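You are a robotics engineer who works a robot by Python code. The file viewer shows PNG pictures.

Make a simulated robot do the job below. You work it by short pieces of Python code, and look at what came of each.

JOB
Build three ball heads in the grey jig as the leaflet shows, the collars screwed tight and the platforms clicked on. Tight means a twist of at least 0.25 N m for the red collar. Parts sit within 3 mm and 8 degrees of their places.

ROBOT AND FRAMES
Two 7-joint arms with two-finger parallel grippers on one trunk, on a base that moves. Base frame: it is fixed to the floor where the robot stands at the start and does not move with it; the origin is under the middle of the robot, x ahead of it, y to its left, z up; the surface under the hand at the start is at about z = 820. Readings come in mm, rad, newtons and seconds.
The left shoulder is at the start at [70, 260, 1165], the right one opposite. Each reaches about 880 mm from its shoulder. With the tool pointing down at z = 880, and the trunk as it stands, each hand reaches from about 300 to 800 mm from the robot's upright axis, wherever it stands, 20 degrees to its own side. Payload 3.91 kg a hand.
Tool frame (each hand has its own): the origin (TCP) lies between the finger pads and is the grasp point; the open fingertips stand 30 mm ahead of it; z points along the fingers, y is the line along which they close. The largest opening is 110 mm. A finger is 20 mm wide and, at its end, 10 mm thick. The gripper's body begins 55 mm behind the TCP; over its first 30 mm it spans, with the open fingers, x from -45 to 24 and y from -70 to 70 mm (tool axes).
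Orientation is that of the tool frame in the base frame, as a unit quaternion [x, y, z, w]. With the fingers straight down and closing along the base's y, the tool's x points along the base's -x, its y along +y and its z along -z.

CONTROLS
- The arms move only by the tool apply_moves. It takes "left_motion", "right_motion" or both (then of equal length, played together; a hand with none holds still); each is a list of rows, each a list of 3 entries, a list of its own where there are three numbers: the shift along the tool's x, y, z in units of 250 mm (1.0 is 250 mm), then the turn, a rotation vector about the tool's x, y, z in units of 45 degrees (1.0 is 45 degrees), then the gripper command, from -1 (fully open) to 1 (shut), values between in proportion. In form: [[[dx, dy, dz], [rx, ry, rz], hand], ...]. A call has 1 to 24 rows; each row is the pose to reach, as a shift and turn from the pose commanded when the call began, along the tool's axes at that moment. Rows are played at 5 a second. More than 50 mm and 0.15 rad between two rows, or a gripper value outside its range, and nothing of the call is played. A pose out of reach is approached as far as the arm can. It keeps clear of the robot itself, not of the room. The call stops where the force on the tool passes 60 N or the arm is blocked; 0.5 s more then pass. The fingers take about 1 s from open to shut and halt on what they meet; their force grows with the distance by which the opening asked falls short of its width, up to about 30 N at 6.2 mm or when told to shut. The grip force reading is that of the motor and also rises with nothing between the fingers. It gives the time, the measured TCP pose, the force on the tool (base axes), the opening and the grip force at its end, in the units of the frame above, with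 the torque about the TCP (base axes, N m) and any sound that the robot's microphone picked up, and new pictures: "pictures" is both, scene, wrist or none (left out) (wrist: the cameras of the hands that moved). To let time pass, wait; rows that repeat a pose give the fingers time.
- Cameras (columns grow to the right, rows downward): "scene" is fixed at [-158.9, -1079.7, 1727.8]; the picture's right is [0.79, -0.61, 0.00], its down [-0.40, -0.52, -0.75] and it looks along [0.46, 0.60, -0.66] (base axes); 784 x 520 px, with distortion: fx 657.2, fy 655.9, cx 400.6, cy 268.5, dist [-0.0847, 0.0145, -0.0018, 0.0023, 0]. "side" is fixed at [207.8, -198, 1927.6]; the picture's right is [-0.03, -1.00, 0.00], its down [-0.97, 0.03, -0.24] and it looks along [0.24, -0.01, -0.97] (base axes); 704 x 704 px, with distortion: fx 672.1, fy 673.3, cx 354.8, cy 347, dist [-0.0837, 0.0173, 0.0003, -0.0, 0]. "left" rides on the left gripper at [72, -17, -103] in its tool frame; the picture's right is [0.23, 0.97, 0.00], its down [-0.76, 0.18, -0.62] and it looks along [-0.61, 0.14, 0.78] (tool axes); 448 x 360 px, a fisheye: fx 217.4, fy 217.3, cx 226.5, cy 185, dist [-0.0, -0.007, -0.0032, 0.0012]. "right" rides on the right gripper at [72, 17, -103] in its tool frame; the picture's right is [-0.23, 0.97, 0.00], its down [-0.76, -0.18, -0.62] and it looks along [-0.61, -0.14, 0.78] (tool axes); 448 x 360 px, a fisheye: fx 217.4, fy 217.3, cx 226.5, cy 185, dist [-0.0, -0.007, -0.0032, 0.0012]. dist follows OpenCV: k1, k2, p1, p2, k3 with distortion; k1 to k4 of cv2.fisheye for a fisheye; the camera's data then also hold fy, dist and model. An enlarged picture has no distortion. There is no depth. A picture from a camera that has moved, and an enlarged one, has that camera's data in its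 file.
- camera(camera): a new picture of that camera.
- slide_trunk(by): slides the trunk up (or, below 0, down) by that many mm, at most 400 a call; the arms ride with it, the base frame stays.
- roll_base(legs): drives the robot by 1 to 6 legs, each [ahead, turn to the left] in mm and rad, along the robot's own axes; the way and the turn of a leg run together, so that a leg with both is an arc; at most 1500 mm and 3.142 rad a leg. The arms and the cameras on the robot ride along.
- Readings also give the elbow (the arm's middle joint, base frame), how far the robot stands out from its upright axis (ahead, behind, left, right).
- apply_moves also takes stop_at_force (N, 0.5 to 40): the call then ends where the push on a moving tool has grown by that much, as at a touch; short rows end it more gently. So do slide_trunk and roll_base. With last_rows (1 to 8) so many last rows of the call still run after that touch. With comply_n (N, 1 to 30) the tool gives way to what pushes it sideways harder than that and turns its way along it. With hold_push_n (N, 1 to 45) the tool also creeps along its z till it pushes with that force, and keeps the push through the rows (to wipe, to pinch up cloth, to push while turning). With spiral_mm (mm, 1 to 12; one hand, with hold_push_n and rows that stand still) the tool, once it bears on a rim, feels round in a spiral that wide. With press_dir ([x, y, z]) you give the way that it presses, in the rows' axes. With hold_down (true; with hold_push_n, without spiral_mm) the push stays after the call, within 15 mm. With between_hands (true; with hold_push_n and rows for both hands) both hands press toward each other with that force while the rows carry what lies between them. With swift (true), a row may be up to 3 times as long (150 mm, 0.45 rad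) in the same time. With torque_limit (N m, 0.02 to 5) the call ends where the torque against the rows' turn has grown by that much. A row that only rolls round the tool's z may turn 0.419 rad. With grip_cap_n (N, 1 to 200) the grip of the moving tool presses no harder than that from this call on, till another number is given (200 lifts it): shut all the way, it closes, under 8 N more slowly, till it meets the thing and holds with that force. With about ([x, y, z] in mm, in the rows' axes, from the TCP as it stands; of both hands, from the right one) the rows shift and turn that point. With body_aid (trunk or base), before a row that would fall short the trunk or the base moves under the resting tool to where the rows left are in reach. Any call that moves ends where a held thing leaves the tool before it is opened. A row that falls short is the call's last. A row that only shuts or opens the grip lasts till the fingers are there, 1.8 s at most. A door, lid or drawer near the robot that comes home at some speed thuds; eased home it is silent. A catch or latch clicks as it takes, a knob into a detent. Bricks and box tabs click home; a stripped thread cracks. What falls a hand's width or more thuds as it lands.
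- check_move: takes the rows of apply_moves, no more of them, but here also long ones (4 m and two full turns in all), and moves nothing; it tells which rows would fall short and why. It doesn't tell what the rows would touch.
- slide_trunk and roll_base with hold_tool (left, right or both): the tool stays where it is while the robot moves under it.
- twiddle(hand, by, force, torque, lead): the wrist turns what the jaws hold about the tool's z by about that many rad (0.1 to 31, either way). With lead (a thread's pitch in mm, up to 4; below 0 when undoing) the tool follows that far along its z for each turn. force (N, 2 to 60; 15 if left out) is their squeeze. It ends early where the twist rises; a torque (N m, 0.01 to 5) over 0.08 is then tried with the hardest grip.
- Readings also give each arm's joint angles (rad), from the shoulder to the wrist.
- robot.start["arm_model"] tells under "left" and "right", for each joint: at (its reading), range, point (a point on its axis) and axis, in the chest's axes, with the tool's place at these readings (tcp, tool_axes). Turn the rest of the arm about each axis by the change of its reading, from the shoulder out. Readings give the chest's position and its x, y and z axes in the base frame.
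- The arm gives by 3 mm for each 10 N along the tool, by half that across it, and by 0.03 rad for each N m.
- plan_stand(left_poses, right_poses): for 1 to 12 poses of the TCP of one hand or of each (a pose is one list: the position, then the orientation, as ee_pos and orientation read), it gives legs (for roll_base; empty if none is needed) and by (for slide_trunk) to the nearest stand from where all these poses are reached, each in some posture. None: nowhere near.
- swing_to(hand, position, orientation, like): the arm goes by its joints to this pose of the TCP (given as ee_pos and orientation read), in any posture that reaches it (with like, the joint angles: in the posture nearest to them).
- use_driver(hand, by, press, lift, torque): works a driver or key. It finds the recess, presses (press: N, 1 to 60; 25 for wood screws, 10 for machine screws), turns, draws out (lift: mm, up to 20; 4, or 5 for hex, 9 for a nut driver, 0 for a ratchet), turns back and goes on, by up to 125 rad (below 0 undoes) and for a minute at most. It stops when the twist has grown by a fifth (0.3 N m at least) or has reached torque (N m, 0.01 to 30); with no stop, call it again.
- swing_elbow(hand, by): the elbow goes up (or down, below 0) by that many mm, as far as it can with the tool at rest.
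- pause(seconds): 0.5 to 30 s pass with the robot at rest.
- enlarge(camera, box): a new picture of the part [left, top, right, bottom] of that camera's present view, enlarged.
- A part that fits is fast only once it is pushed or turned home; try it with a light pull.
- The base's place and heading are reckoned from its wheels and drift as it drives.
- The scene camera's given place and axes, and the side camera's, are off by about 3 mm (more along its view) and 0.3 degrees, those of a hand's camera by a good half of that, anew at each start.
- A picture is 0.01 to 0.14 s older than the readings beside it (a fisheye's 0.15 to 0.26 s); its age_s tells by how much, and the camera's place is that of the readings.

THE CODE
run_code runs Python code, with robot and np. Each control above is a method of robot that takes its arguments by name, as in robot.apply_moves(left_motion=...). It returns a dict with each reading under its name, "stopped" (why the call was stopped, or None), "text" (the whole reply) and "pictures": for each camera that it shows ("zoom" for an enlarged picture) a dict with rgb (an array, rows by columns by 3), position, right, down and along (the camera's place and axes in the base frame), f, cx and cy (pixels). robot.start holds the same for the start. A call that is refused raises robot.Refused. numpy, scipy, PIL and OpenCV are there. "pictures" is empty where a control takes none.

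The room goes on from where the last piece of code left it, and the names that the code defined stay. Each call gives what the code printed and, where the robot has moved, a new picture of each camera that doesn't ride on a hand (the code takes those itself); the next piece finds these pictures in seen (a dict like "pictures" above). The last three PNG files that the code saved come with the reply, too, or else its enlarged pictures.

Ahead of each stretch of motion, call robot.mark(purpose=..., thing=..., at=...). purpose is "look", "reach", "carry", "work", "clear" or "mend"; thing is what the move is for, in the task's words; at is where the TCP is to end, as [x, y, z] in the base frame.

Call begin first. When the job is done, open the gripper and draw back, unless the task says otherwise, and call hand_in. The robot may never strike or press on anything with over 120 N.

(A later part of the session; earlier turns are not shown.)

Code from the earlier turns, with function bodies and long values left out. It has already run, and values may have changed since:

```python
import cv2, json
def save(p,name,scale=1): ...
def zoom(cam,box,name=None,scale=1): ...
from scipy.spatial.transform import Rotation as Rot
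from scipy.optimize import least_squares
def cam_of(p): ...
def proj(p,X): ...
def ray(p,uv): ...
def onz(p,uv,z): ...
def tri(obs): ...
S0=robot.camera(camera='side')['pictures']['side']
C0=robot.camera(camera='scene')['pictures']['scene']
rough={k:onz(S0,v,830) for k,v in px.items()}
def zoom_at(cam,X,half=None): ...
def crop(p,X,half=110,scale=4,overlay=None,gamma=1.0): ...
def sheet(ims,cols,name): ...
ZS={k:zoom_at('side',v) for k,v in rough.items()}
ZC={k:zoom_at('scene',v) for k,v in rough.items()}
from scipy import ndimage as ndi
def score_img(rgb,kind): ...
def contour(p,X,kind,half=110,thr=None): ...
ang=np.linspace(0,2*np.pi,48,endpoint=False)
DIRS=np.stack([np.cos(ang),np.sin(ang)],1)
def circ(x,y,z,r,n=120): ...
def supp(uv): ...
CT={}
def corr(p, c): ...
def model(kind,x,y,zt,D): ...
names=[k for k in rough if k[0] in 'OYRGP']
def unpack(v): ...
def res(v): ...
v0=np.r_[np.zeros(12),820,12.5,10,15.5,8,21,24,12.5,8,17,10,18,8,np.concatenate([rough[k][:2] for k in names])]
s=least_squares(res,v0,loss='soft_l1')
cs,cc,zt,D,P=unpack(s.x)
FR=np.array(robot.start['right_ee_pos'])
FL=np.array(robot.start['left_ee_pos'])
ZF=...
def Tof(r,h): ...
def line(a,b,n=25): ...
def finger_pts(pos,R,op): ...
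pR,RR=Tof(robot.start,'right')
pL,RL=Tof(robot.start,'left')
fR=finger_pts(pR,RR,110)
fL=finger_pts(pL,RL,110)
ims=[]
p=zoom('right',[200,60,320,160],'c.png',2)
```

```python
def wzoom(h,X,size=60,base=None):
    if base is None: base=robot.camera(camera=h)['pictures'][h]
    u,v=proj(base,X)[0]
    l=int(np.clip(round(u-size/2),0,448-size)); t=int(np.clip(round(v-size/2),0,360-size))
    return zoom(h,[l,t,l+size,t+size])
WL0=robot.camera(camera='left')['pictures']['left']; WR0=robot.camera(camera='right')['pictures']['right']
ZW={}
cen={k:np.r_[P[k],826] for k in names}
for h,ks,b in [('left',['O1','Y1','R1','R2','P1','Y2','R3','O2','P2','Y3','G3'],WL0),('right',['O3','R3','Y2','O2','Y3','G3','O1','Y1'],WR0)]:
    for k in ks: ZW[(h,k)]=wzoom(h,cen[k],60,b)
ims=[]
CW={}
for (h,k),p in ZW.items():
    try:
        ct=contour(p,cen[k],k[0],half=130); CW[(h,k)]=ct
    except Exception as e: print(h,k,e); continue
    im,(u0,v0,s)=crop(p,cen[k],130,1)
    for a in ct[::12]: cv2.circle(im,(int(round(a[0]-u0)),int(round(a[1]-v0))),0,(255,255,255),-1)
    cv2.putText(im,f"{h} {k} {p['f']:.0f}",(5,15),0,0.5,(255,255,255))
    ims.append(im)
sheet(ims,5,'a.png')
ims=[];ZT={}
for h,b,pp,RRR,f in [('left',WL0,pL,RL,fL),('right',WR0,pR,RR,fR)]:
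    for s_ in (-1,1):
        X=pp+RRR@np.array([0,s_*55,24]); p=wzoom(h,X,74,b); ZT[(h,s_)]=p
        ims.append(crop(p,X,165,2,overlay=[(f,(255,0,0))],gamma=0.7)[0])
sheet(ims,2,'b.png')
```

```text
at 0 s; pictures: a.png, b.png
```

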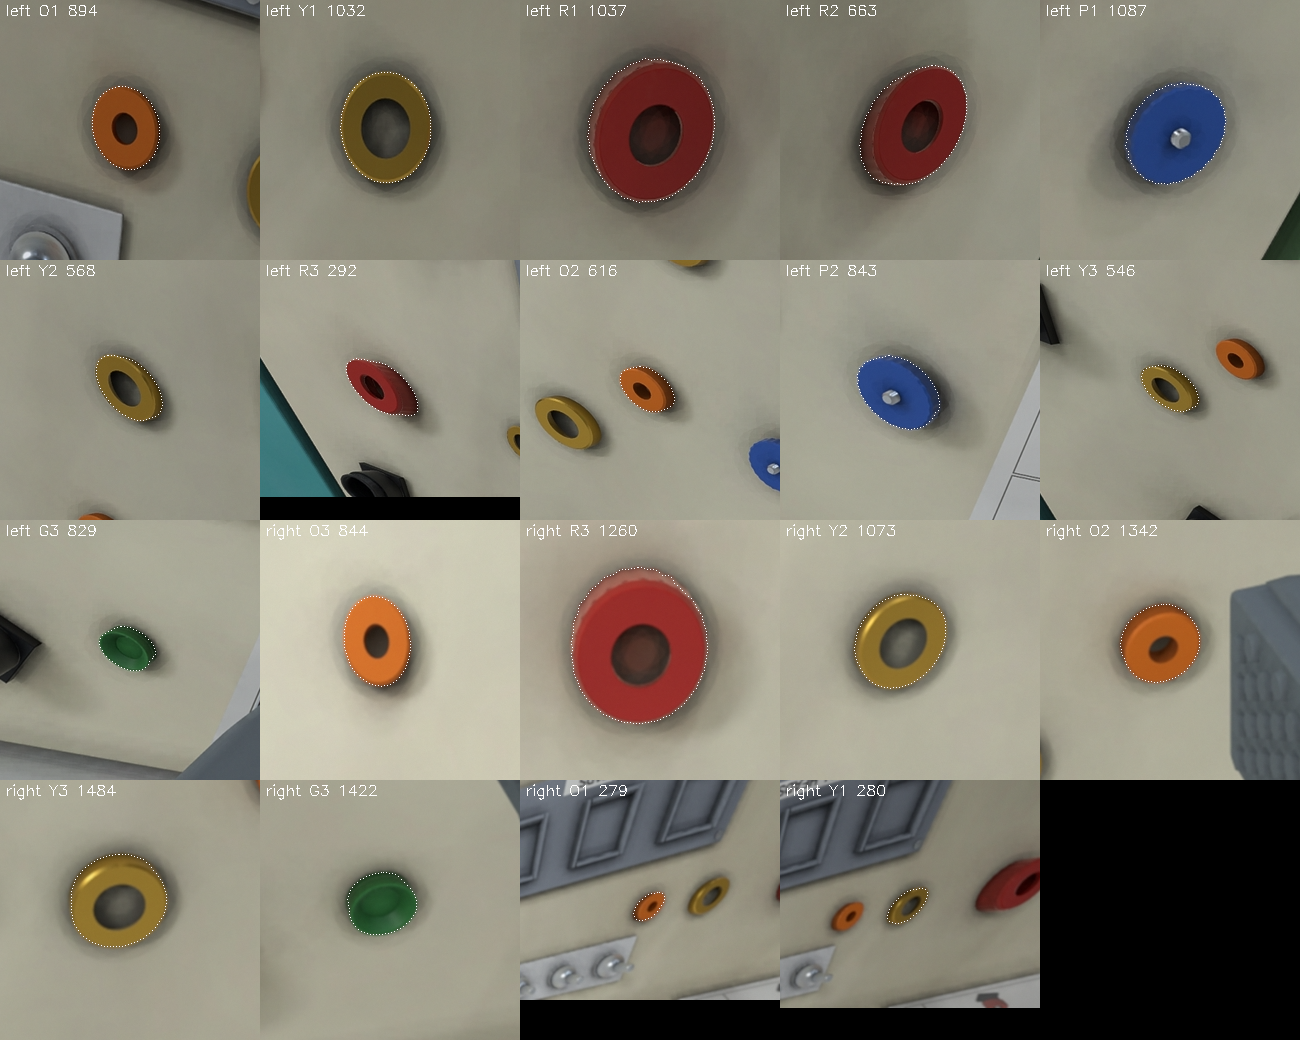

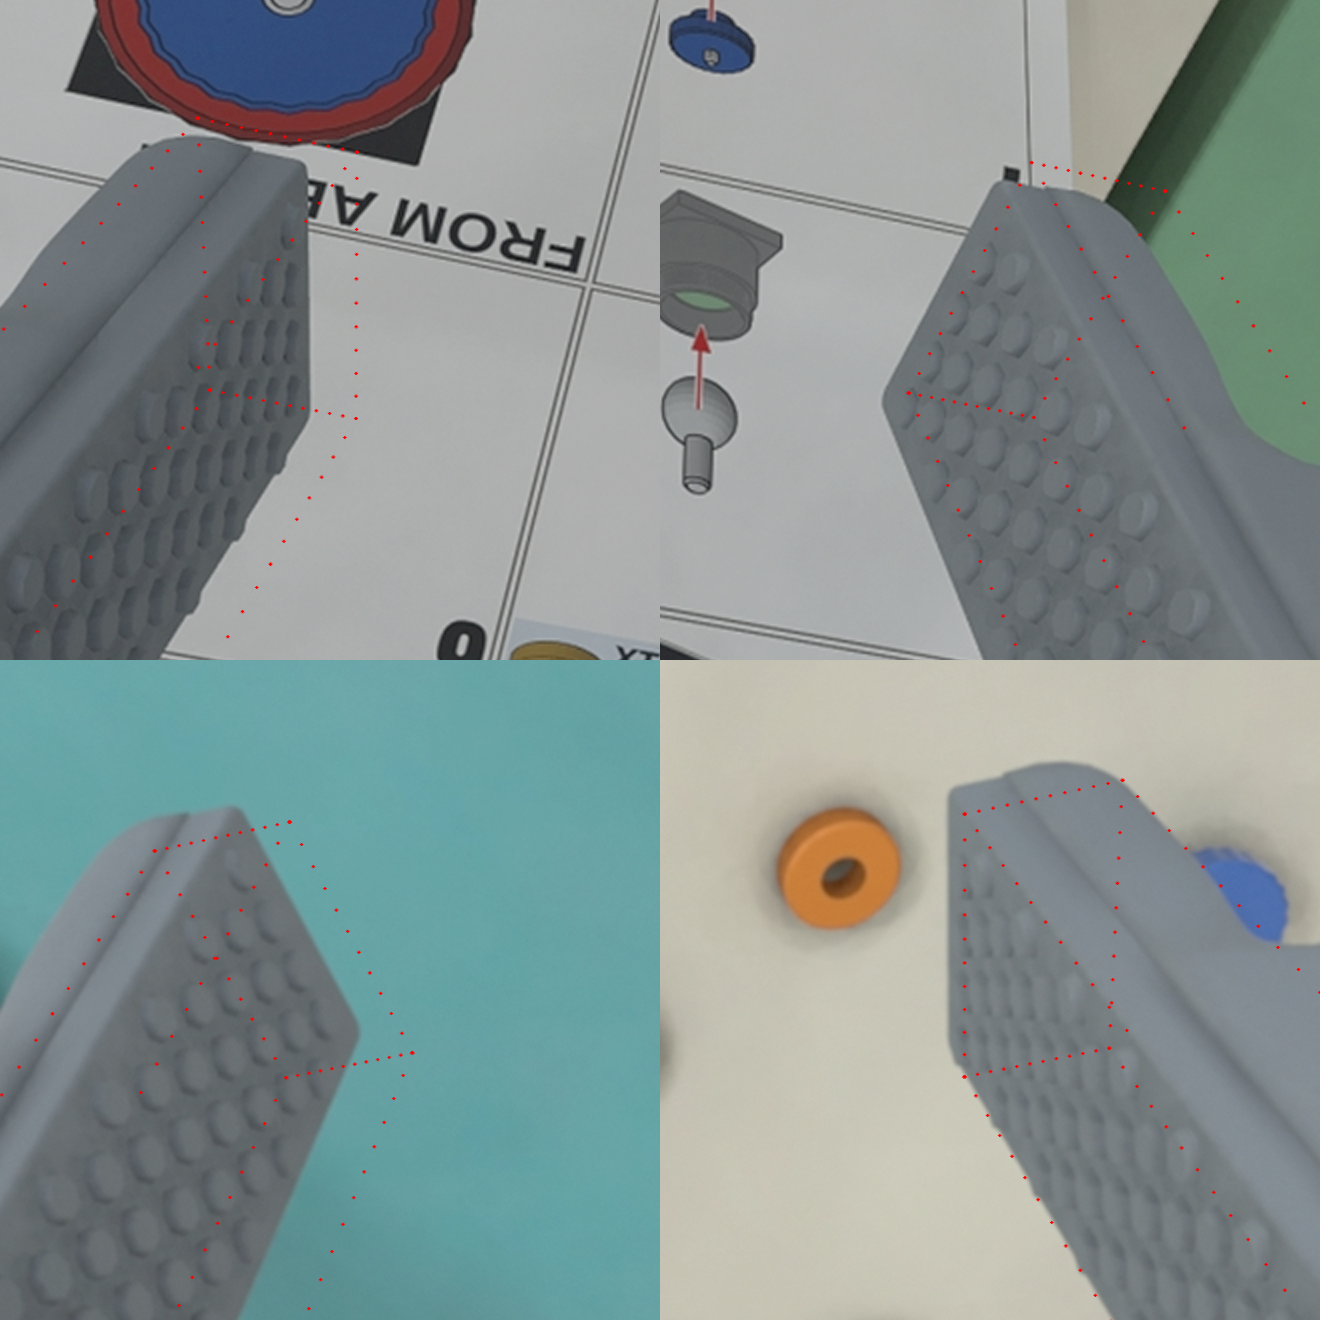

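```python
for h,b,pp,RRR in [('left',WL0,pL,RL),('right',WR0,pR,RR)]:
    print(h,RRR.T@(b['position']-pp),RRR.T@b['right'],RRR.T@b['along'])
def uncrop(p,X,half,scale,q):
    u,v=proj(p,X)[0]; u0=int(round(u))-half; v0=int(round(v))-half
    return np.array([(q[0]-(scale-1)/2)/scale+u0,(q[1]-(scale-1)/2)/scale+v0])
FO=[] # (camname, pic, hand, sx, sy, uv)
for (h,s_),pts in {('left',-1):[(306,162),(311,412)],('left',1):[(341,178),(220,401)],('right',-1):[(238,143),(362,370)],('right',1):[(288,128),(288,390)]}.items():
    pp,RRR=(pL,RL) if h=='left' else (pR,RR)
    X=pp+RRR@np.array([0,s_*55,24])
    for sx,q in zip((1,-1),pts): FO.append((h,ZT[(h,s_)],h,sx,s_,uncrop(ZT[(h,s_)],X,165,2,q)))
cs0,cc0=cs.copy(),cc.copy()
FO.append(('side',ZF['sR'],'right',1,1,uncrop(corr(ZF['sR'],cs0),pR+[0,60,-20],110,3,(340,523))))
FO.append(('side',ZF['sL'],'left',1,-1,uncrop(corr(ZF['sL'],cs0),pL+[0,-60,-20],110,3,(318,520))))
FO.append(('scene',ZF['cR1'],'right',1,1,uncrop(corr(ZF['cR1'],cc0),pR+[0,60,-20],110,3,(264,505))))
FO.append(('scene',ZF['cR1'],'right',-1,1,uncrop(corr(ZF['cR1'],cc0),pR+[0,60,-20],110,3,(432,427))))
FO.append(('scene',ZF['cR2'],'right',1,-1,uncrop(corr(ZF['cR2'],cc0),pR+[0,-60,-20],110,3,(178,464))))
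def corrw(p,c,R):
    return corr(p,np.r_[R@c[:3],R@c[3:]])
def res2(v):
    cs,cc,zt,D,P=unpack(v[:55]); e=v[55:]; cw={'left':e[:6],'right':e[6:12]}; hw,ey,ez=e[12:15]; dh={'left':e[15:18],'right':e[18:21]}
    HP={'left':(pL,RL),'right':(pR,RR)}
    def cam(c,p):
        if c=='side': return corr(p,cs)
        if c=='scene': return corr(p,cc)
        q=corrw(p,cw[c],HP[c][1]); q['position']=q['position']+dh[c]; return q
    out=[]
    for (c,k),ct in CT.items():
        out.append((supp(proj(cam(c,(ZS if c=='side' else ZC)[k]),model(k[0],*P[k],zt,D)))-supp(ct))/3)
    for (c,k),ct in CW.items():
        out.append((supp(proj(cam(c,ZW[(c,k)]),model(k[0],*P[k],zt,D)))-supp(ct))/3)
    n=sum(len(o) for o in out)
    for c,p,h,sx,sy,uv in FO:
        X=HP[h][0]+dh[h]+HP[h][1]@np.array([sx*hw,sy*(55+ey),30+ez])
        out.append((proj(cam(c,p),X)[0]-uv)/1.2)
    out+= [cs[:3]/[2.5,2.5,6],cs[3:]/0.25,cc[:3]/4,cc[3:]/0.25,[(zt-820)/5],e[:3]/1.7,e[3:6]/0.17,e[6:9]/1.7,e[9:12]/0.17,[(hw-10)/0.5,(ey-0.5)/0.5,ez/0.3],e[15:21]/0.7]
    res2.n=n
    return np.concatenate(out)
v1=np.r_[np.zeros(12),820,12.5,10,15.5,8,21,24,12.5,8,17,10,18,8,np.concatenate([rough[k][:2] for k in names]),np.zeros(12),10,0.5,0,np.zeros(6)]
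s2=least_squares(res2,v1,loss='soft_l1')
cs,cc,zt,D,P=unpack(s2.x[:55]); e=s2.x[55:]
np.set_printoptions(suppress=True,linewidth=160)
print('side',cs.round(2),'scene',cc.round(2),zt,{k:v.round(2) for k,v in D.items()}); print({k:v.round(1) for k,v in P.items()})
print('wl',e[:6].round(2),'wr',e[6:12].round(2),e[12:15].round(2),e[15:].round(2))
print(np.std(s2.fun[:res2.n])*3,(s2.fun[res2.n:res2.n+2*len(FO)]*1.2).round(1))
print((s2.fun[:res2.n].reshape(-1,48).std(1)*3).round(1))
```

```text
left [  72.9         -18.30556359 -102.76359444] [ 0.2265      0.97399765 -0.002148  ] [-0.6068      0.14286432  0.78201584]
right [  74.2   17.  -102.3] [-2.280e-01  9.736e-01 -1.000e-04] [-0.6073 -0.1422  0.7817]
side [ 0.92  0.95  2.07 -0.11  0.22  0.27] scene [ 0.01 -4.11  9.88  0.15  0.08  0.04] 820.2531510401967 {'O': array([12.6 ,  9.57]), 'Y': array([15.79,  7.33]), 'R': array([21.38, 20.74]), 'G': array([12.37,  9.06]), 'P': array([16.78,  8.86, 16.03,  8.93])}
{'O1': array([403.8, -76.3]), 'O2': array([ 553.2, -369.8]), 'O3': array([ 295.1, -499. ]), 'G1': array([278.2,  37.8]), 'G2': array([254.6, 118.2]), 'G3': array([ 704.3, -365.9]), 'Y1': array([409.5, -10.6]), 'Y2': array([ 460.1, -326. ]), 'Y3': array([ 588.2, -430.1]), 'R1': array([415.2,  88.5]), 'R2': array([318. , 156.1]), 'R3': array([ 442.3, -455.3]), 'P1': array([442.2, 193.7]), 'P2': array([ 581.9, -292.6]), 'P3': array([ 730.7, -270.4])}
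wl [ 1.29  2.33 -0.04  0.07 -0.05 -0.16] wr [-1.98  1.57  0.2  -0.1  -0.15 -0.04] [9.72 0.8  0.02] [-0.09 -0.37  0.13  0.02  0.4  -0.29]
0.6503743836067745 [ 0.7 -1.1 -0.7  2.7 -1.   0.1  0.8 -0.5  0.1  0.5  0.1  0.5 -0.2 -0.2  0.1 -1.5  0.2 -0.3 -0.6 -0.1 -0.5 -0.4  0.2 -0.5  0.1  0.7]
[0.2 0.2 0.2 0.2 0.3 0.4 0.8 0.6 1.1 0.8 0.6 0.6 0.5 0.7 0.6 0.7 0.7 0.5 0.7 0.5 0.8 0.9 0.8 0.4 1.  0.4 0.8 0.4 0.3 0.5 0.4 0.6 0.4 0.5 0.3 0.5 0.4 0.4 0.2
 0.5 0.6 0.4 0.7 0.6 0.3 0.4]
at 0 s; pictures: none, as the robot has not moved
```

```python
CS,CC=cs.copy(),cc.copy()
MOUNT={}
for h,b,pp,RRR,c in [('left',WL0,pL,RL,e[:6]),('right',WR0,pR,RR,e[6:12])]:
    q=corrw(b,c,RRR); MOUNT[h]={'position':RRR.T@(q['position']-pp),'right':RRR.T@q['right'],'down':RRR.T@q['down'],'along':RRR.T@q['along']}
def fix(p,c): return corr(p,CS if c=='side' else CC)
ZT_=820.2
def dark_contour(p,X,half=140,thr=0.55):
    u,v=proj(p,X)[0]; u0=max(int(u)-half,0); v0=max(int(v)-half,0)
    sub=p['rgb'][v0:int(v)+half,u0:int(u)+half].astype(np.float32).mean(2)
    bg=np.percentile(sub,80); k=4
    sc=cv2.resize(cv2.GaussianBlur(sub,(0,0),0.6),None,fx=k,fy=k,interpolation=cv2.INTER_LINEAR)
    m=ndi.binary_fill_holes(ndi.binary_closing(sc<bg*thr,iterations=6)); m=ndi.binary_opening(m,iterations=2)
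    lab,n=ndi.label(m); i=lab[int((v-v0)*k),int((u-u0)*k)]
    c,_=cv2.findContours((lab==i).astype(np.uint8),cv2.RETR_EXTERNAL,cv2.CHAIN_APPROX_NONE)
    c=max(c,key=len)[:,0,:].astype(float); return (c+0.5)/k-0.5+[u0,v0]
def sq(x,y,z,a,yaw):
    c,s=np.cos(yaw),np.sin(yaw); L=np.array([[a,a],[a,-a],[-a,-a],[-a,a]])
    return np.c_[x+c*L[:,0]-s*L[:,1],y+s*L[:,0]+c*L[:,1],np.full(4,z)]
def hmodel(x,y,yaw,z0,d):
    a,t,rb,hb,rn,hn=d
    return np.vstack([sq(x,y,z0,a,yaw),sq(x,y,z0+t,a,yaw),circ(x,y,z0+hb,rb),circ(x,y,z0+hn-0.7,rn),circ(x,y,z0+hn,rn-0.7)])
HC={}
for k in ['H1','H2','H3']:
    HC[('side',k)]=dark_contour(ZS[k],rough[k]+[0,0,5]); HC[('scene',k)]=dark_contour(ZC[k],rough[k])
def resh(v):
    d=v[:6]; out=[]
    for (c,k),ct in HC.items():
        i=int(k[1])-1; p=fix((ZS if c=='side' else ZC)[k],c)
        out.append(supp(proj(p,hmodel(*v[6+3*i:9+3*i],ZT_,d)))-supp(ct))
    out.append([(d[2]-19)*2,(d[3]-27)*2])
    return np.concatenate(out)
sh=least_squares(resh,[20,5,19,27,17,36,287,-366,-0.28,549,-512,-0.15,716,-447,-0.63],loss='soft_l1')
print(sh.x.round(3),np.std(sh.fun))
ims=[]
for c,Z in (('side',ZS),('scene',ZC)):
    for i,k in enumerate(['H1','H2','H3']):
        x,y,yaw=sh.x[6+3*i:9+3*i]; d=sh.x[:6]
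        ov=[(hmodel(x,y,yaw,ZT_,d)[:8],(255,0,0)),(hmodel(x,y,yaw,ZT_,d)[8::4],(255,0,0)),(circ(x,y,ZT_+d[5],14.5,30),(0,255,0)),(circ(x,y,ZT_+d[5]-1.2,13.3,30),(0,255,255))]
        ims.append(crop(fix(Z[k],c),[x,y,838],110,2,overlay=ov,gamma=0.55)[0])
sheet(ims,3,'a.png')
# nests: outer top corners picked by hand
NP={('side','N1'):[(70,86),(430,77),(430,441),(67,449)],('side','N2'):[(569,83),(930,74),(938,438),(573,447)],('side','N3'):[(1070,80),(1429,71),(1443,435),(1079,444)]}
for (c,k),pts in NP.items():
    i=int(k[1])-1
    uv=[uncrop(ZS[k],rough[k],125,2,(a-500*i,b)) for a,b in pts]
    sc={'N1':[(280,650),(417,786),(185,895),(48,755)],'N2':[(782,638),(932,784),(692,902),(545,754)],'N3':[(1281,629),(1442,785),(1197,909),(1038,752)]}[k]
    uv2=[uncrop(ZC[k],rough[k]+[0,0,-3],125,2,(a-500*i,b-500)) for a,b in sc]
    X=np.array([tri([(fix(ZS[k],'side'),a),(fix(ZC[k],'scene'),b)])[0] for a,b in zip(uv,uv2)])
    print(k,X.round(1).tolist(),X.mean(0).round(2))
    X=np.array([onz(fix(ZS[k],'side'),a,X[:,2].mean()) for a in uv]); print(X.round(1).tolist(),X.mean(0).round(2))
```

```text
[  19.98     6.414   18.721   26.788   16.119   36.399  287.639 -368.696   -0.284  550.41  -513.414   -0.187  717.761 -446.231   -0.694] 1.4148930735294099
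N1 [[346.2, -50.3, 836.6], [346.0, -98.8, 836.1], [297.6, -98.7, 835.3], [297.7, -50.1, 835.9]] [321.89 -74.48 835.98]
[[346.2, -50.2, 836.0], [346.1, -98.9, 836.0], [297.3, -98.6, 836.0], [297.6, -50.1, 836.0]] [321.83 -74.45 835.98]
N2 [[346.2, -135.2, 836.4], [346.1, -183.8, 836.0], [297.5, -183.8, 835.4], [297.6, -135.0, 835.1]] [ 321.85 -159.44  835.74]
[[346.1, -135.1, 835.7], [346.0, -183.8, 835.7], [297.3, -183.7, 835.7], [297.5, -135.0, 835.7]] [ 321.73 -159.38  835.74]
N3 [[345.8, -220.2, 836.0], [345.7, -268.7, 835.8], [297.1, -268.6, 835.9], [297.2, -219.9, 835.0]] [ 321.43 -244.35  835.69]
[[345.8, -220.2, 835.7], [345.7, -268.7, 835.7], [297.0, -268.5, 835.7], [297.1, -219.9, 835.7]] [ 321.38 -244.33  835.69]
at 0 s; pictures: a.png
```

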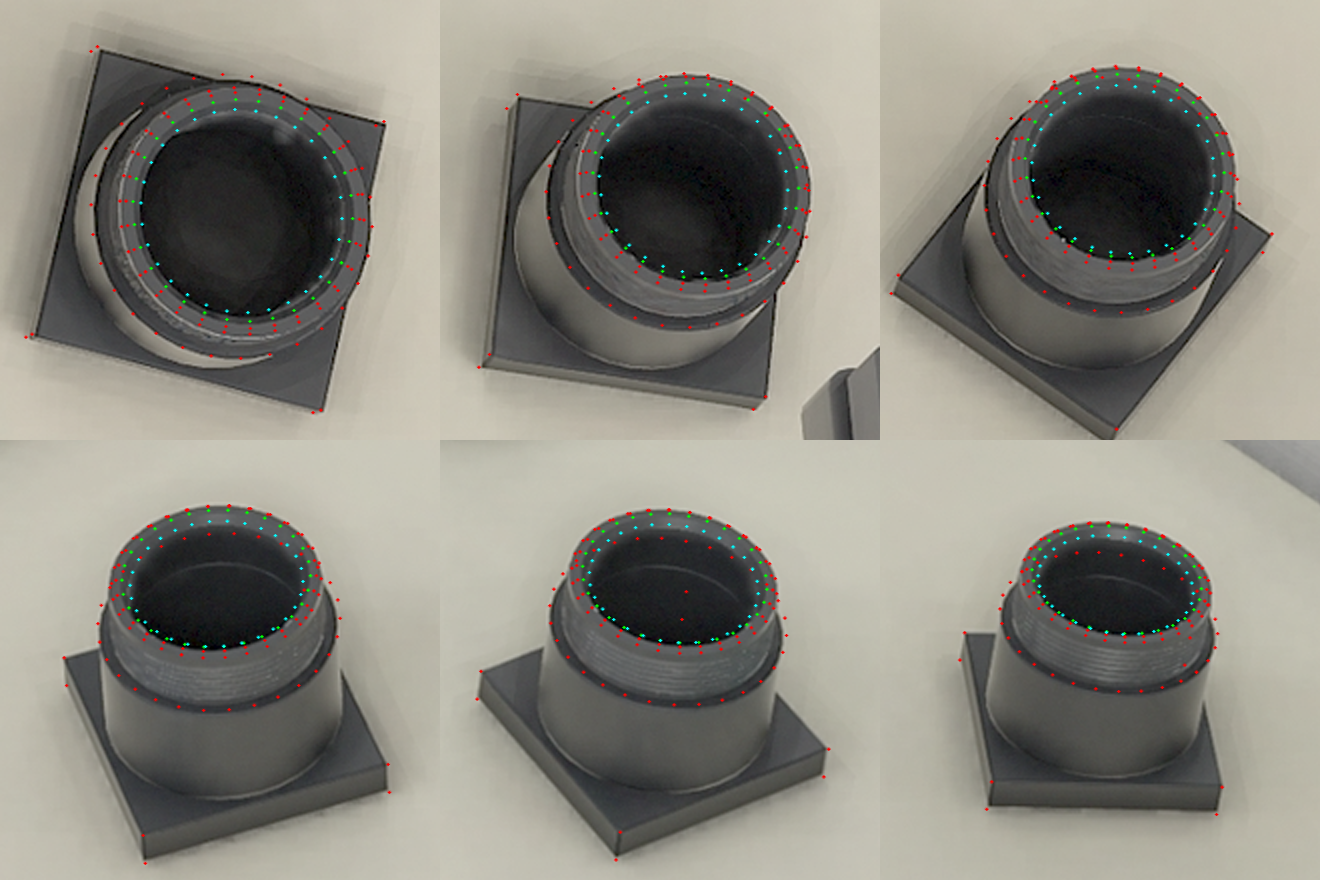

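```python
HP_={k:sh.x[6+3*i:9+3*i].copy() for i,k in enumerate(['H1','H2','H3'])}
NEST={1:np.array([321.85,-74.45]),2:np.array([321.65,-159.4]),3:np.array([321.45,-244.35])}
ims=[crop(ZS[k],rough[k]+[0,0,12],62,4,gamma=1.0)[0] for k in ['B1','B2','B3']]+[crop(ZC[k],rough[k]+[0,0,12],83,3,gamma=1.0)[0] for k in ['B1','B2','B3']]
ims=[im[:496,:496] for im in ims]
sheet(ims,3,'a.png')
# leaflet corners
for uv in [(357,318),(355,163),(59,166),(148,325)]: print(uv,onz(fix(S0,'side'),uv,822).round(0))
print(tri([(fix(S0,'side'),(357,318)),(fix(C0,'scene'),(410,252))]))
print('stand far corner',onz(fix(C0,'scene'),(473,219),822))
zoom('scene',[380,50,520,260],'b.png',1.5)
ims=[]
for zz in (826,828):
    ov=[(sq(*NEST[3],zz,24.3,0),(255,0,0)),(sq(*NEST[3],zz,20.3,0),(0,255,0))]
    ims.append(crop(fix(ZC['N3'],'scene'),np.r_[NEST[3],830],125,3,overlay=ov,gamma=0.7)[0])
sheet(ims,2,'c.png')
```

```text
(357, 318) [ 528. -212.  822.]
(355, 163) [ 822. -217.  822.]
(59, 166) [837. 332. 822.]
(148, 325) [525. 148. 822.]
(array([ 530.86662899, -213.44849396,  821.18654766]), [3.2043060362636475, 3.2043060362639286])
stand far corner [ 724.5437313  -209.62388047  822.        ]
at 0 s; pictures: a.png, b.png, c.png
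```

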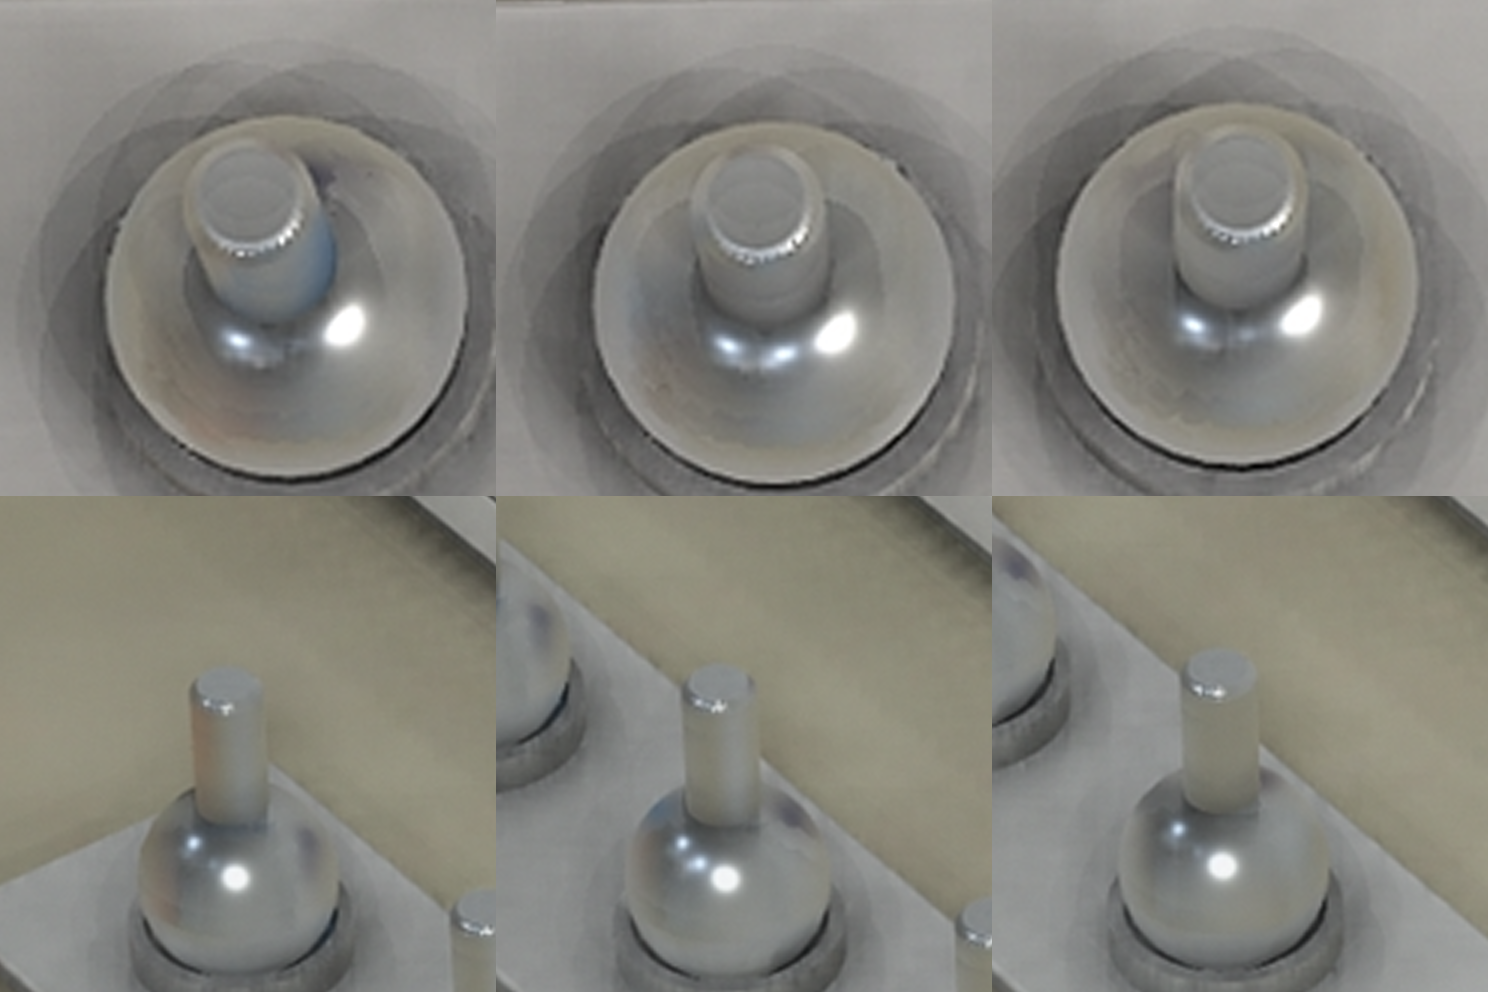

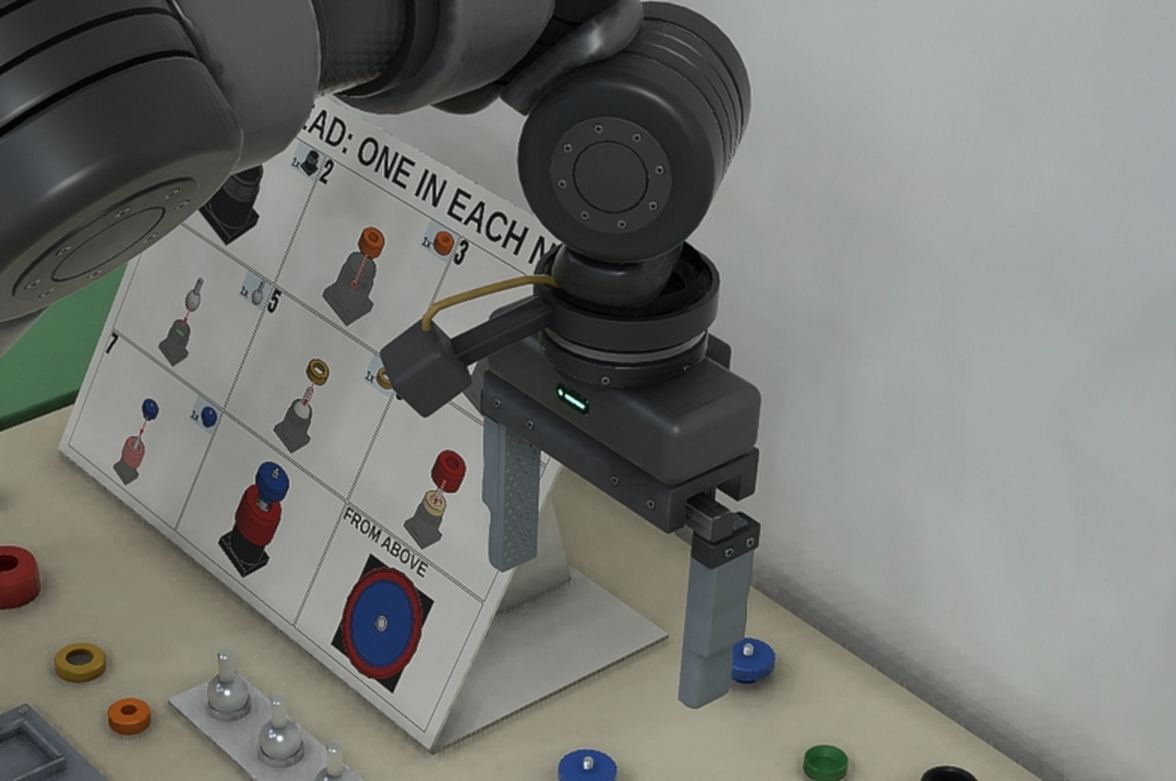

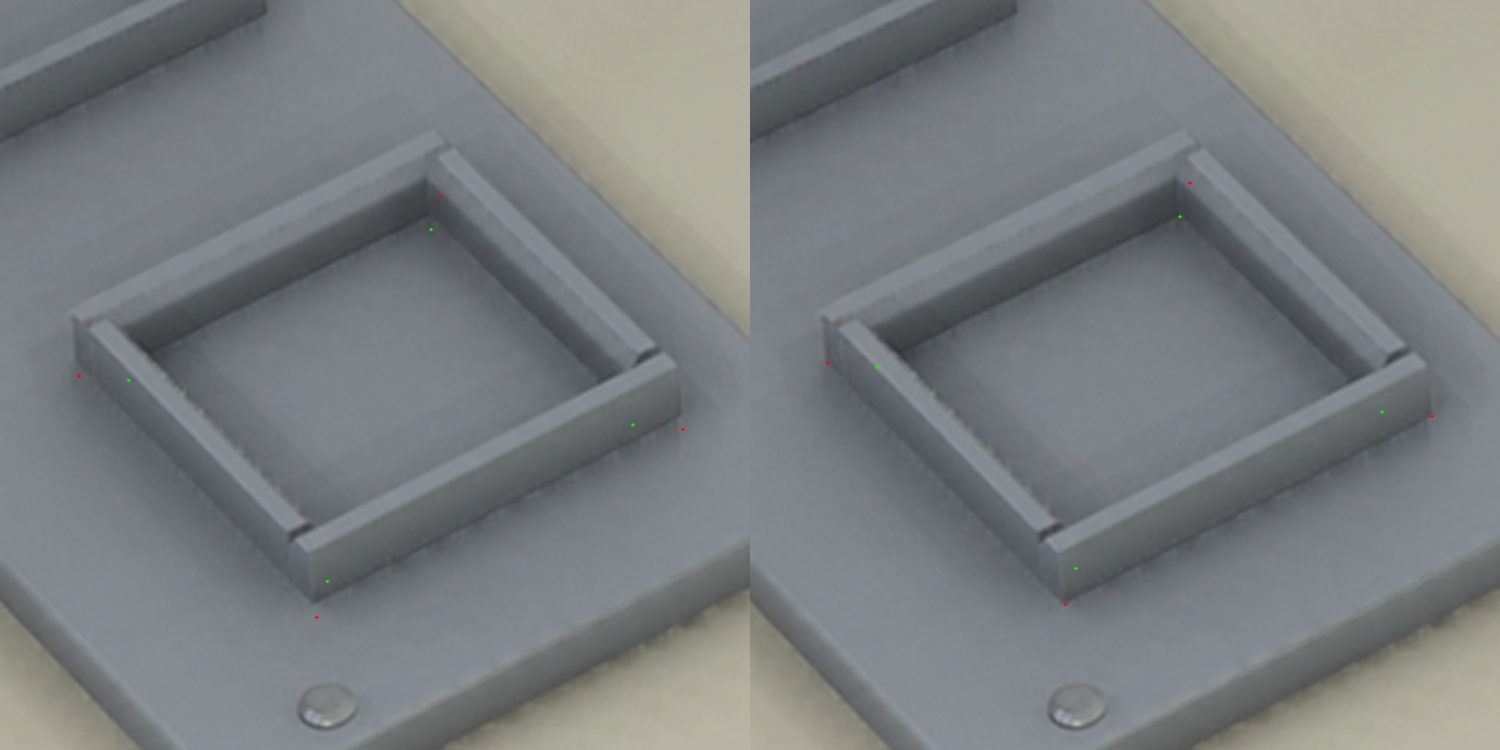

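```python
BS={'B1':((287,296),(249,191),(239,878),(226,686)),'B2':((774,302),(757,197),(729,876),(718,682)),'B3':((1238,284),(1241,178),(1224,864),(1218,668))}
BALL={}
for i,(k,(a,b,c,d_)) in enumerate(BS.items()):
    f=lambda q:(fix(ZS[k],'side'),uncrop(ZS[k],rough[k]+[0,0,12],62,4,(q[0]-496*i,q[1])))
    g=lambda q:(fix(ZC[k],'scene'),uncrop(ZC[k],rough[k]+[0,0,12],83,3,(q[0]-496*i,q[1]-496)))
    X,e1=tri([f(a),g(c)]); Y,e2=tri([f(b),g(d_)]); print(k,X.round(2),Y.round(2),np.round(e1+e2,2)); BALL[k]=(X,Y)
pz=zoom('scene',[380,50,520,260]); pz=fix(pz,'scene')
A=onz(pz,(433/1.5,751/1.5),821); B_=onz(pz,(60/1.5,452/1.5),821); print(A,B_)
for yy,uv in [(B_[1],(59,166))]:
    w=ray(fix(S0,'side'),uv); o=fix(S0,'side')['position']; print('top',o+w*(yy-o[1])/w[1])
w=ray(pz,(560/1.5,470/1.5)); o=pz['position']; print('edge',o+w*(A[1]-o[1])/w[1])
def Rdown(yaw,tilt=0):
    return (Rot.from_euler('z',yaw)*Rot.from_quat([0,1,0,0])*Rot.from_euler('y',tilt)).as_matrix()
def rowto(p0,R0,p,R,g):
    return [(R0.T@(np.array(p)-p0)/250).tolist(),(Rot.from_matrix(R0.T@R).as_rotvec()/(np.pi/4)).tolist(),float(g)]
def chk(h,poses):
    p0,R0=(pR,RR) if h=='right' else (pL,RL)
    r=robot.check_move(**{h+'_motion':[rowto(p0,R0,p,R,-1) for p,R in poses]})
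    return r['text']
for nm,p,yaw in [('H1',[287.6,-368.7,865],-0.28),('H2',[550,-513,865],-0.19),('H3',[718,-446,865],-0.69),('P3',[731,-270,860],0),('G3',[704,-366,853],0),('N1',[322,-74,870],0),('N3',[322,-244,870],0),('O3',[295,-499,853],0),('G1',[278,38,853],0),('G2',[255,118,853],0),('P1',[442,194,860],0)]:
    print(nm,chk('right',[(np.array(p)+[0,0,80],Rdown(yaw)),(p,Rdown(yaw))]))
```

```text
B1 [ 456.9  -104.64  835.09] [ 457.23 -104.51  864.65] [0.09 0.09 0.2  0.2 ]
B2 [ 456.64 -159.84  835.56] [ 456.86 -159.7   865.19] [0.12 0.12 0.22 0.22]
B3 [ 456.43 -215.03  835.45] [ 456.78 -214.85  865.04] [0.05 0.05 0.2  0.2 ]
[ 531.45240413 -211.30676435  821.        ] [528.25299383 207.62735171 821.        ]
top [ 688.71115009  207.62735171 1082.85904487]
edge [ 622.47251747 -211.30676435  982.57763443]
H1 right hand would fall short: row 1, 2 (row 1: joint 2, 4 at its end (1 is at the shoulder); short by 65.0 mm and 0.07 rad; the last pose is in reach with the trunk moved by 50.0 mm; with body_aid the robot looks for a place from which the rows are in reach)
H2 every row is in reach
H3 right hand would fall short: row 1, 2 (row 1: joint 1, 2 at its end (1 is at the shoulder); short by 113.0 mm and 0.209 rad; another posture of the arm reaches the last pose; with body_aid the robot looks for a place from which the rows are in reach)
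P3 right hand would fall short: row 1, 2 (row 1: joint 2, 5 at its end (1 is at the shoulder); short by 178.0 mm and 0.0 rad; another posture of the arm reaches the last pose; with body_aid the robot looks for a place from which the rows are in reach)
G3 right hand would fall short: row 1, 2 (row 1: joint 1, 2 at its end (1 is at the shoulder); short by 112.0 mm and 0.0 rad; another posture of the arm reaches the last pose; with body_aid the robot looks for a place from which the rows are in reach)
N1 right hand would fall short: row 1, 2 (row 1: joint 2, 7 at its end (1 is at the shoulder); short by 273.0 mm and 0.0 rad; another posture of the arm reaches the last pose; with body_aid the robot looks for a place from which the rows are in reach)
N3 right hand would fall short: row 1, 2 (row 1: joint 2, 4, 7 at its end (1 is at the shoulder); short by 109.0 mm and 0.0 rad; the last pose is in reach with the trunk moved by 50.0 mm; with body_aid the robot looks for a place from which the rows are in reach)
O3 every row is in reach
G1 right hand would fall short: row 1, 2 (row 1: joint 2, 7 at its end (1 is at the shoulder); short by 393.0 mm and 0.0 rad; another posture of the arm reaches the last pose; with body_aid the robot looks for a place from which the rows are in reach)
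G2 right hand would fall short: row 1, 2 (row 1: joint 2, 7 at its end (1 is at the shoulder); short by 473.0 mm and 0.0 rad; the last pose is in reach with the trunk moved by -200.0 mm; with body_aid the robot looks for a place from which the rows are in reach)
P1 right hand would fall short: row 1, 2 (row 1: joint 5, 7 at its end (1 is at the shoulder); short by 491.0 mm and 0.0 rad; no clear posture reaches the last pose from here; it does with the tool turned by [0.367, 0.367, 0.0] rad about the base axes; with body_aid the robot looks for a place from which the rows are in reach)
at 0 s; pictures: scene, side, 100_zoom.png
```

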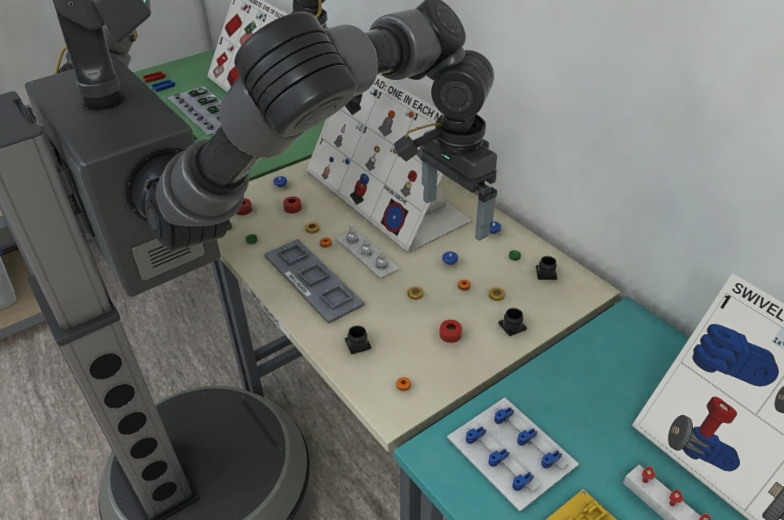

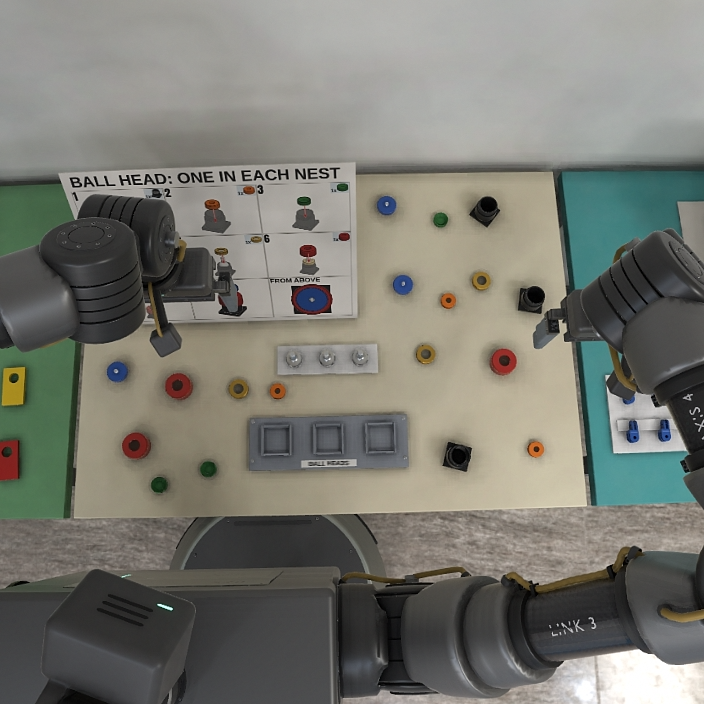

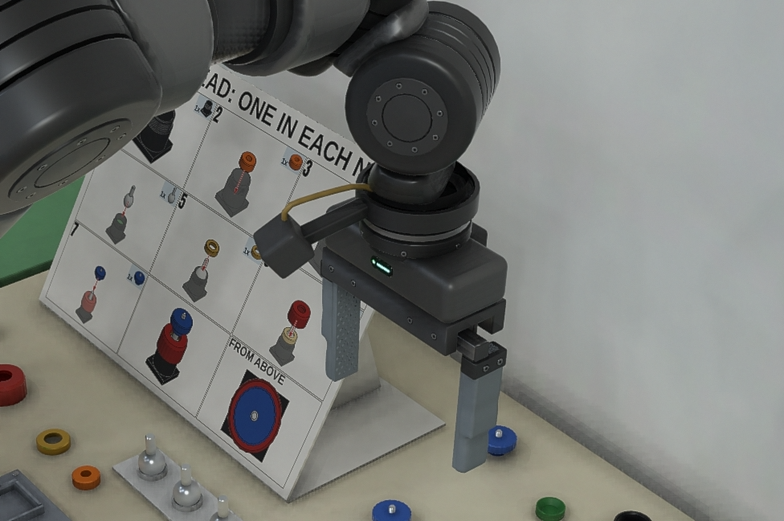

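```python
AM=robot.start['arm_model']
CH0=np.array(robot.start['chest position'])
def rod(a,t):
    K=np.array([[0,-a[2],a[1]],[a[2],0,-a[0]],[-a[1],a[0],0]]); return np.eye(3)+np.sin(t)*K+(1-np.cos(t))*K@K
AMn={h:{k:np.array(v,float) for k,v in AM[h].items()} for h in AM}
for h in AMn: AMn[h]['axis']/=np.linalg.norm(AMn[h]['axis'],axis=1)[:,None]
def fk(h,q,ch=CH0,full=False):
    m=AMn[h]; R=np.eye(3); t=np.zeros(3); pts=[];axs=[]
    for i in range(7):
        pts.append(R@m['point'][i]+t+ch); axs.append(R@m['axis'][i])
        Ri=rod(m['axis'][i],q[i]-m['at'][i]); t=R@(m['point'][i]-Ri@m['point'][i])+t; R=R@Ri
    p=R@m['tcp']+t+ch; Rt=R@m['tool_axes'].T
    return (p,Rt,np.array(pts),np.array(axs)) if full else (p,Rt)
def ik(h,p,R,q0,ch=CH0,it=80,center=0.0):
    m=AMn[h]; lo,hi=m['range'].T; q=np.clip(np.array(q0,float),lo,hi); mid=(lo+hi)/2; half=(hi-lo)/2
    for i in range(it):
        pp,RR_,pts,axs=fk(h,q,ch,True)
        er=np.r_[(p-pp)/300,cv2.Rodrigues(R@RR_.T)[0].ravel()]
        J=np.vstack([np.cross(axs,pp-pts).T/300,axs.T])
        Jp=J.T@np.linalg.inv(J@J.T+1e-4*np.eye(6)); dq=Jp@er
        if center and i<it-8:
            mar=np.minimum(q-lo,hi-q); g=np.sign(mid-q)*np.exp(-mar/0.2)
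            dq+=(np.eye(7)-Jp@J)@(center*g)
        n=np.abs(dq).max()
        if n>0.3: dq*=0.3/n
        q=np.clip(q+dq,lo,hi)
        if not center and np.linalg.norm(er)<1e-4: break
    pp,RR_=fk(h,q,ch); err=np.linalg.norm(p-pp)+300*np.linalg.norm(cv2.Rodrigues(R@RR_.T)[0])
    return q,err,np.minimum(q-lo,hi-q).min()
rng=np.random.default_rng(0)
def sols(h,p,R,ch=CH0,n=25):
    lo,hi=AMn[h]['range'].T; out=[]
    for i in range(n):
        q,er,mar=ik(h,np.array(p,float),R,rng.uniform(lo,hi),ch,it=70,center=0.3)
        if er<1 and not any(np.abs(q[:6]-o[0][:6]).max()<0.35 for o in out): out.append((q,mar))
    return sorted(out,key=lambda o:-o[1])
import time; t0=time.time()
for nm,p,yaw in [('H1',[287.6,-368.7,865],-0.28),('H2',[550,-513,865],-0.19),('H3',[718,-446,865],-0.69),('P3',[731,-270,860],0),('N1',[322,-74,870],0),('N3',[322,-244,870],0),('O3',[295,-499,853],0),('G2',[255,118,853],0)]:
    print(nm)
    for q,mar in sols('right',p,Rdown(yaw))[:4]: print('   ',q.round(2),round(mar,2),'elbow',fk('right',q,full=True)[2][3].round(0))
print(time.time()-t0)
```

```text
H1
H2
    [ 1.8   0.89 -2.18  1.31 -1.19  0.25  2.19] 0.28 elbow [ 325. -538. 1206.]
    [ 1.72  0.07  2.01  1.32  1.17  0.26 -2.79] 0.22 elbow [ 443. -314. 1209.]
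    [-1.11  2.42  0.35  1.42 -0.71  0.46  2.45] 0.04 elbow [ 344. -501. 1268.]
H3
    [ 1.2   0.28  0.13  0.44 -0.21 -1.65  0.6 ] 0.35 elbow [ 418. -368. 1061.]
    [ 1.19  0.25  0.08  0.46  0.15 -1.66  0.28] 0.35 elbow [ 421. -355. 1058.]
P3
    [ 1.19  0.06  0.09  0.48 -0.61 -1.68  0.51] 0.33 elbow [ 431. -286. 1052.]
    [ 1.15 -0.02 -0.08  0.55  0.49 -1.72 -0.43] 0.29 elbow [ 428. -250. 1039.]
N1
    [ 1.87  0.01 -2.06  2.35 -1.01 -0.11 -2.48] 0.16 elbow [ 435. -235. 1263.]
N3
O3
    [ 1.91  0.22  2.12  2.27  0.89 -0.11  2.35] 0.24 elbow [ 418. -368. 1269.]
    [-0.49  1.99 -0.17  2.27 -0.81 -0.11  2.3 ] 0.24 elbow [ 167. -607. 1283.]
    [ 1.73  1.54 -1.93  2.27 -1.41 -0.13  2.29] 0.06 elbow [ 111. -637. 1161.]
    [ 1.34  1.54 -1.54  2.27 -1.43 -0.13  2.29] 0.04 elbow [ 111. -637. 1157.]
G2
5.845405101776123
at 0 s; pictures: none, as the robot has not moved
```

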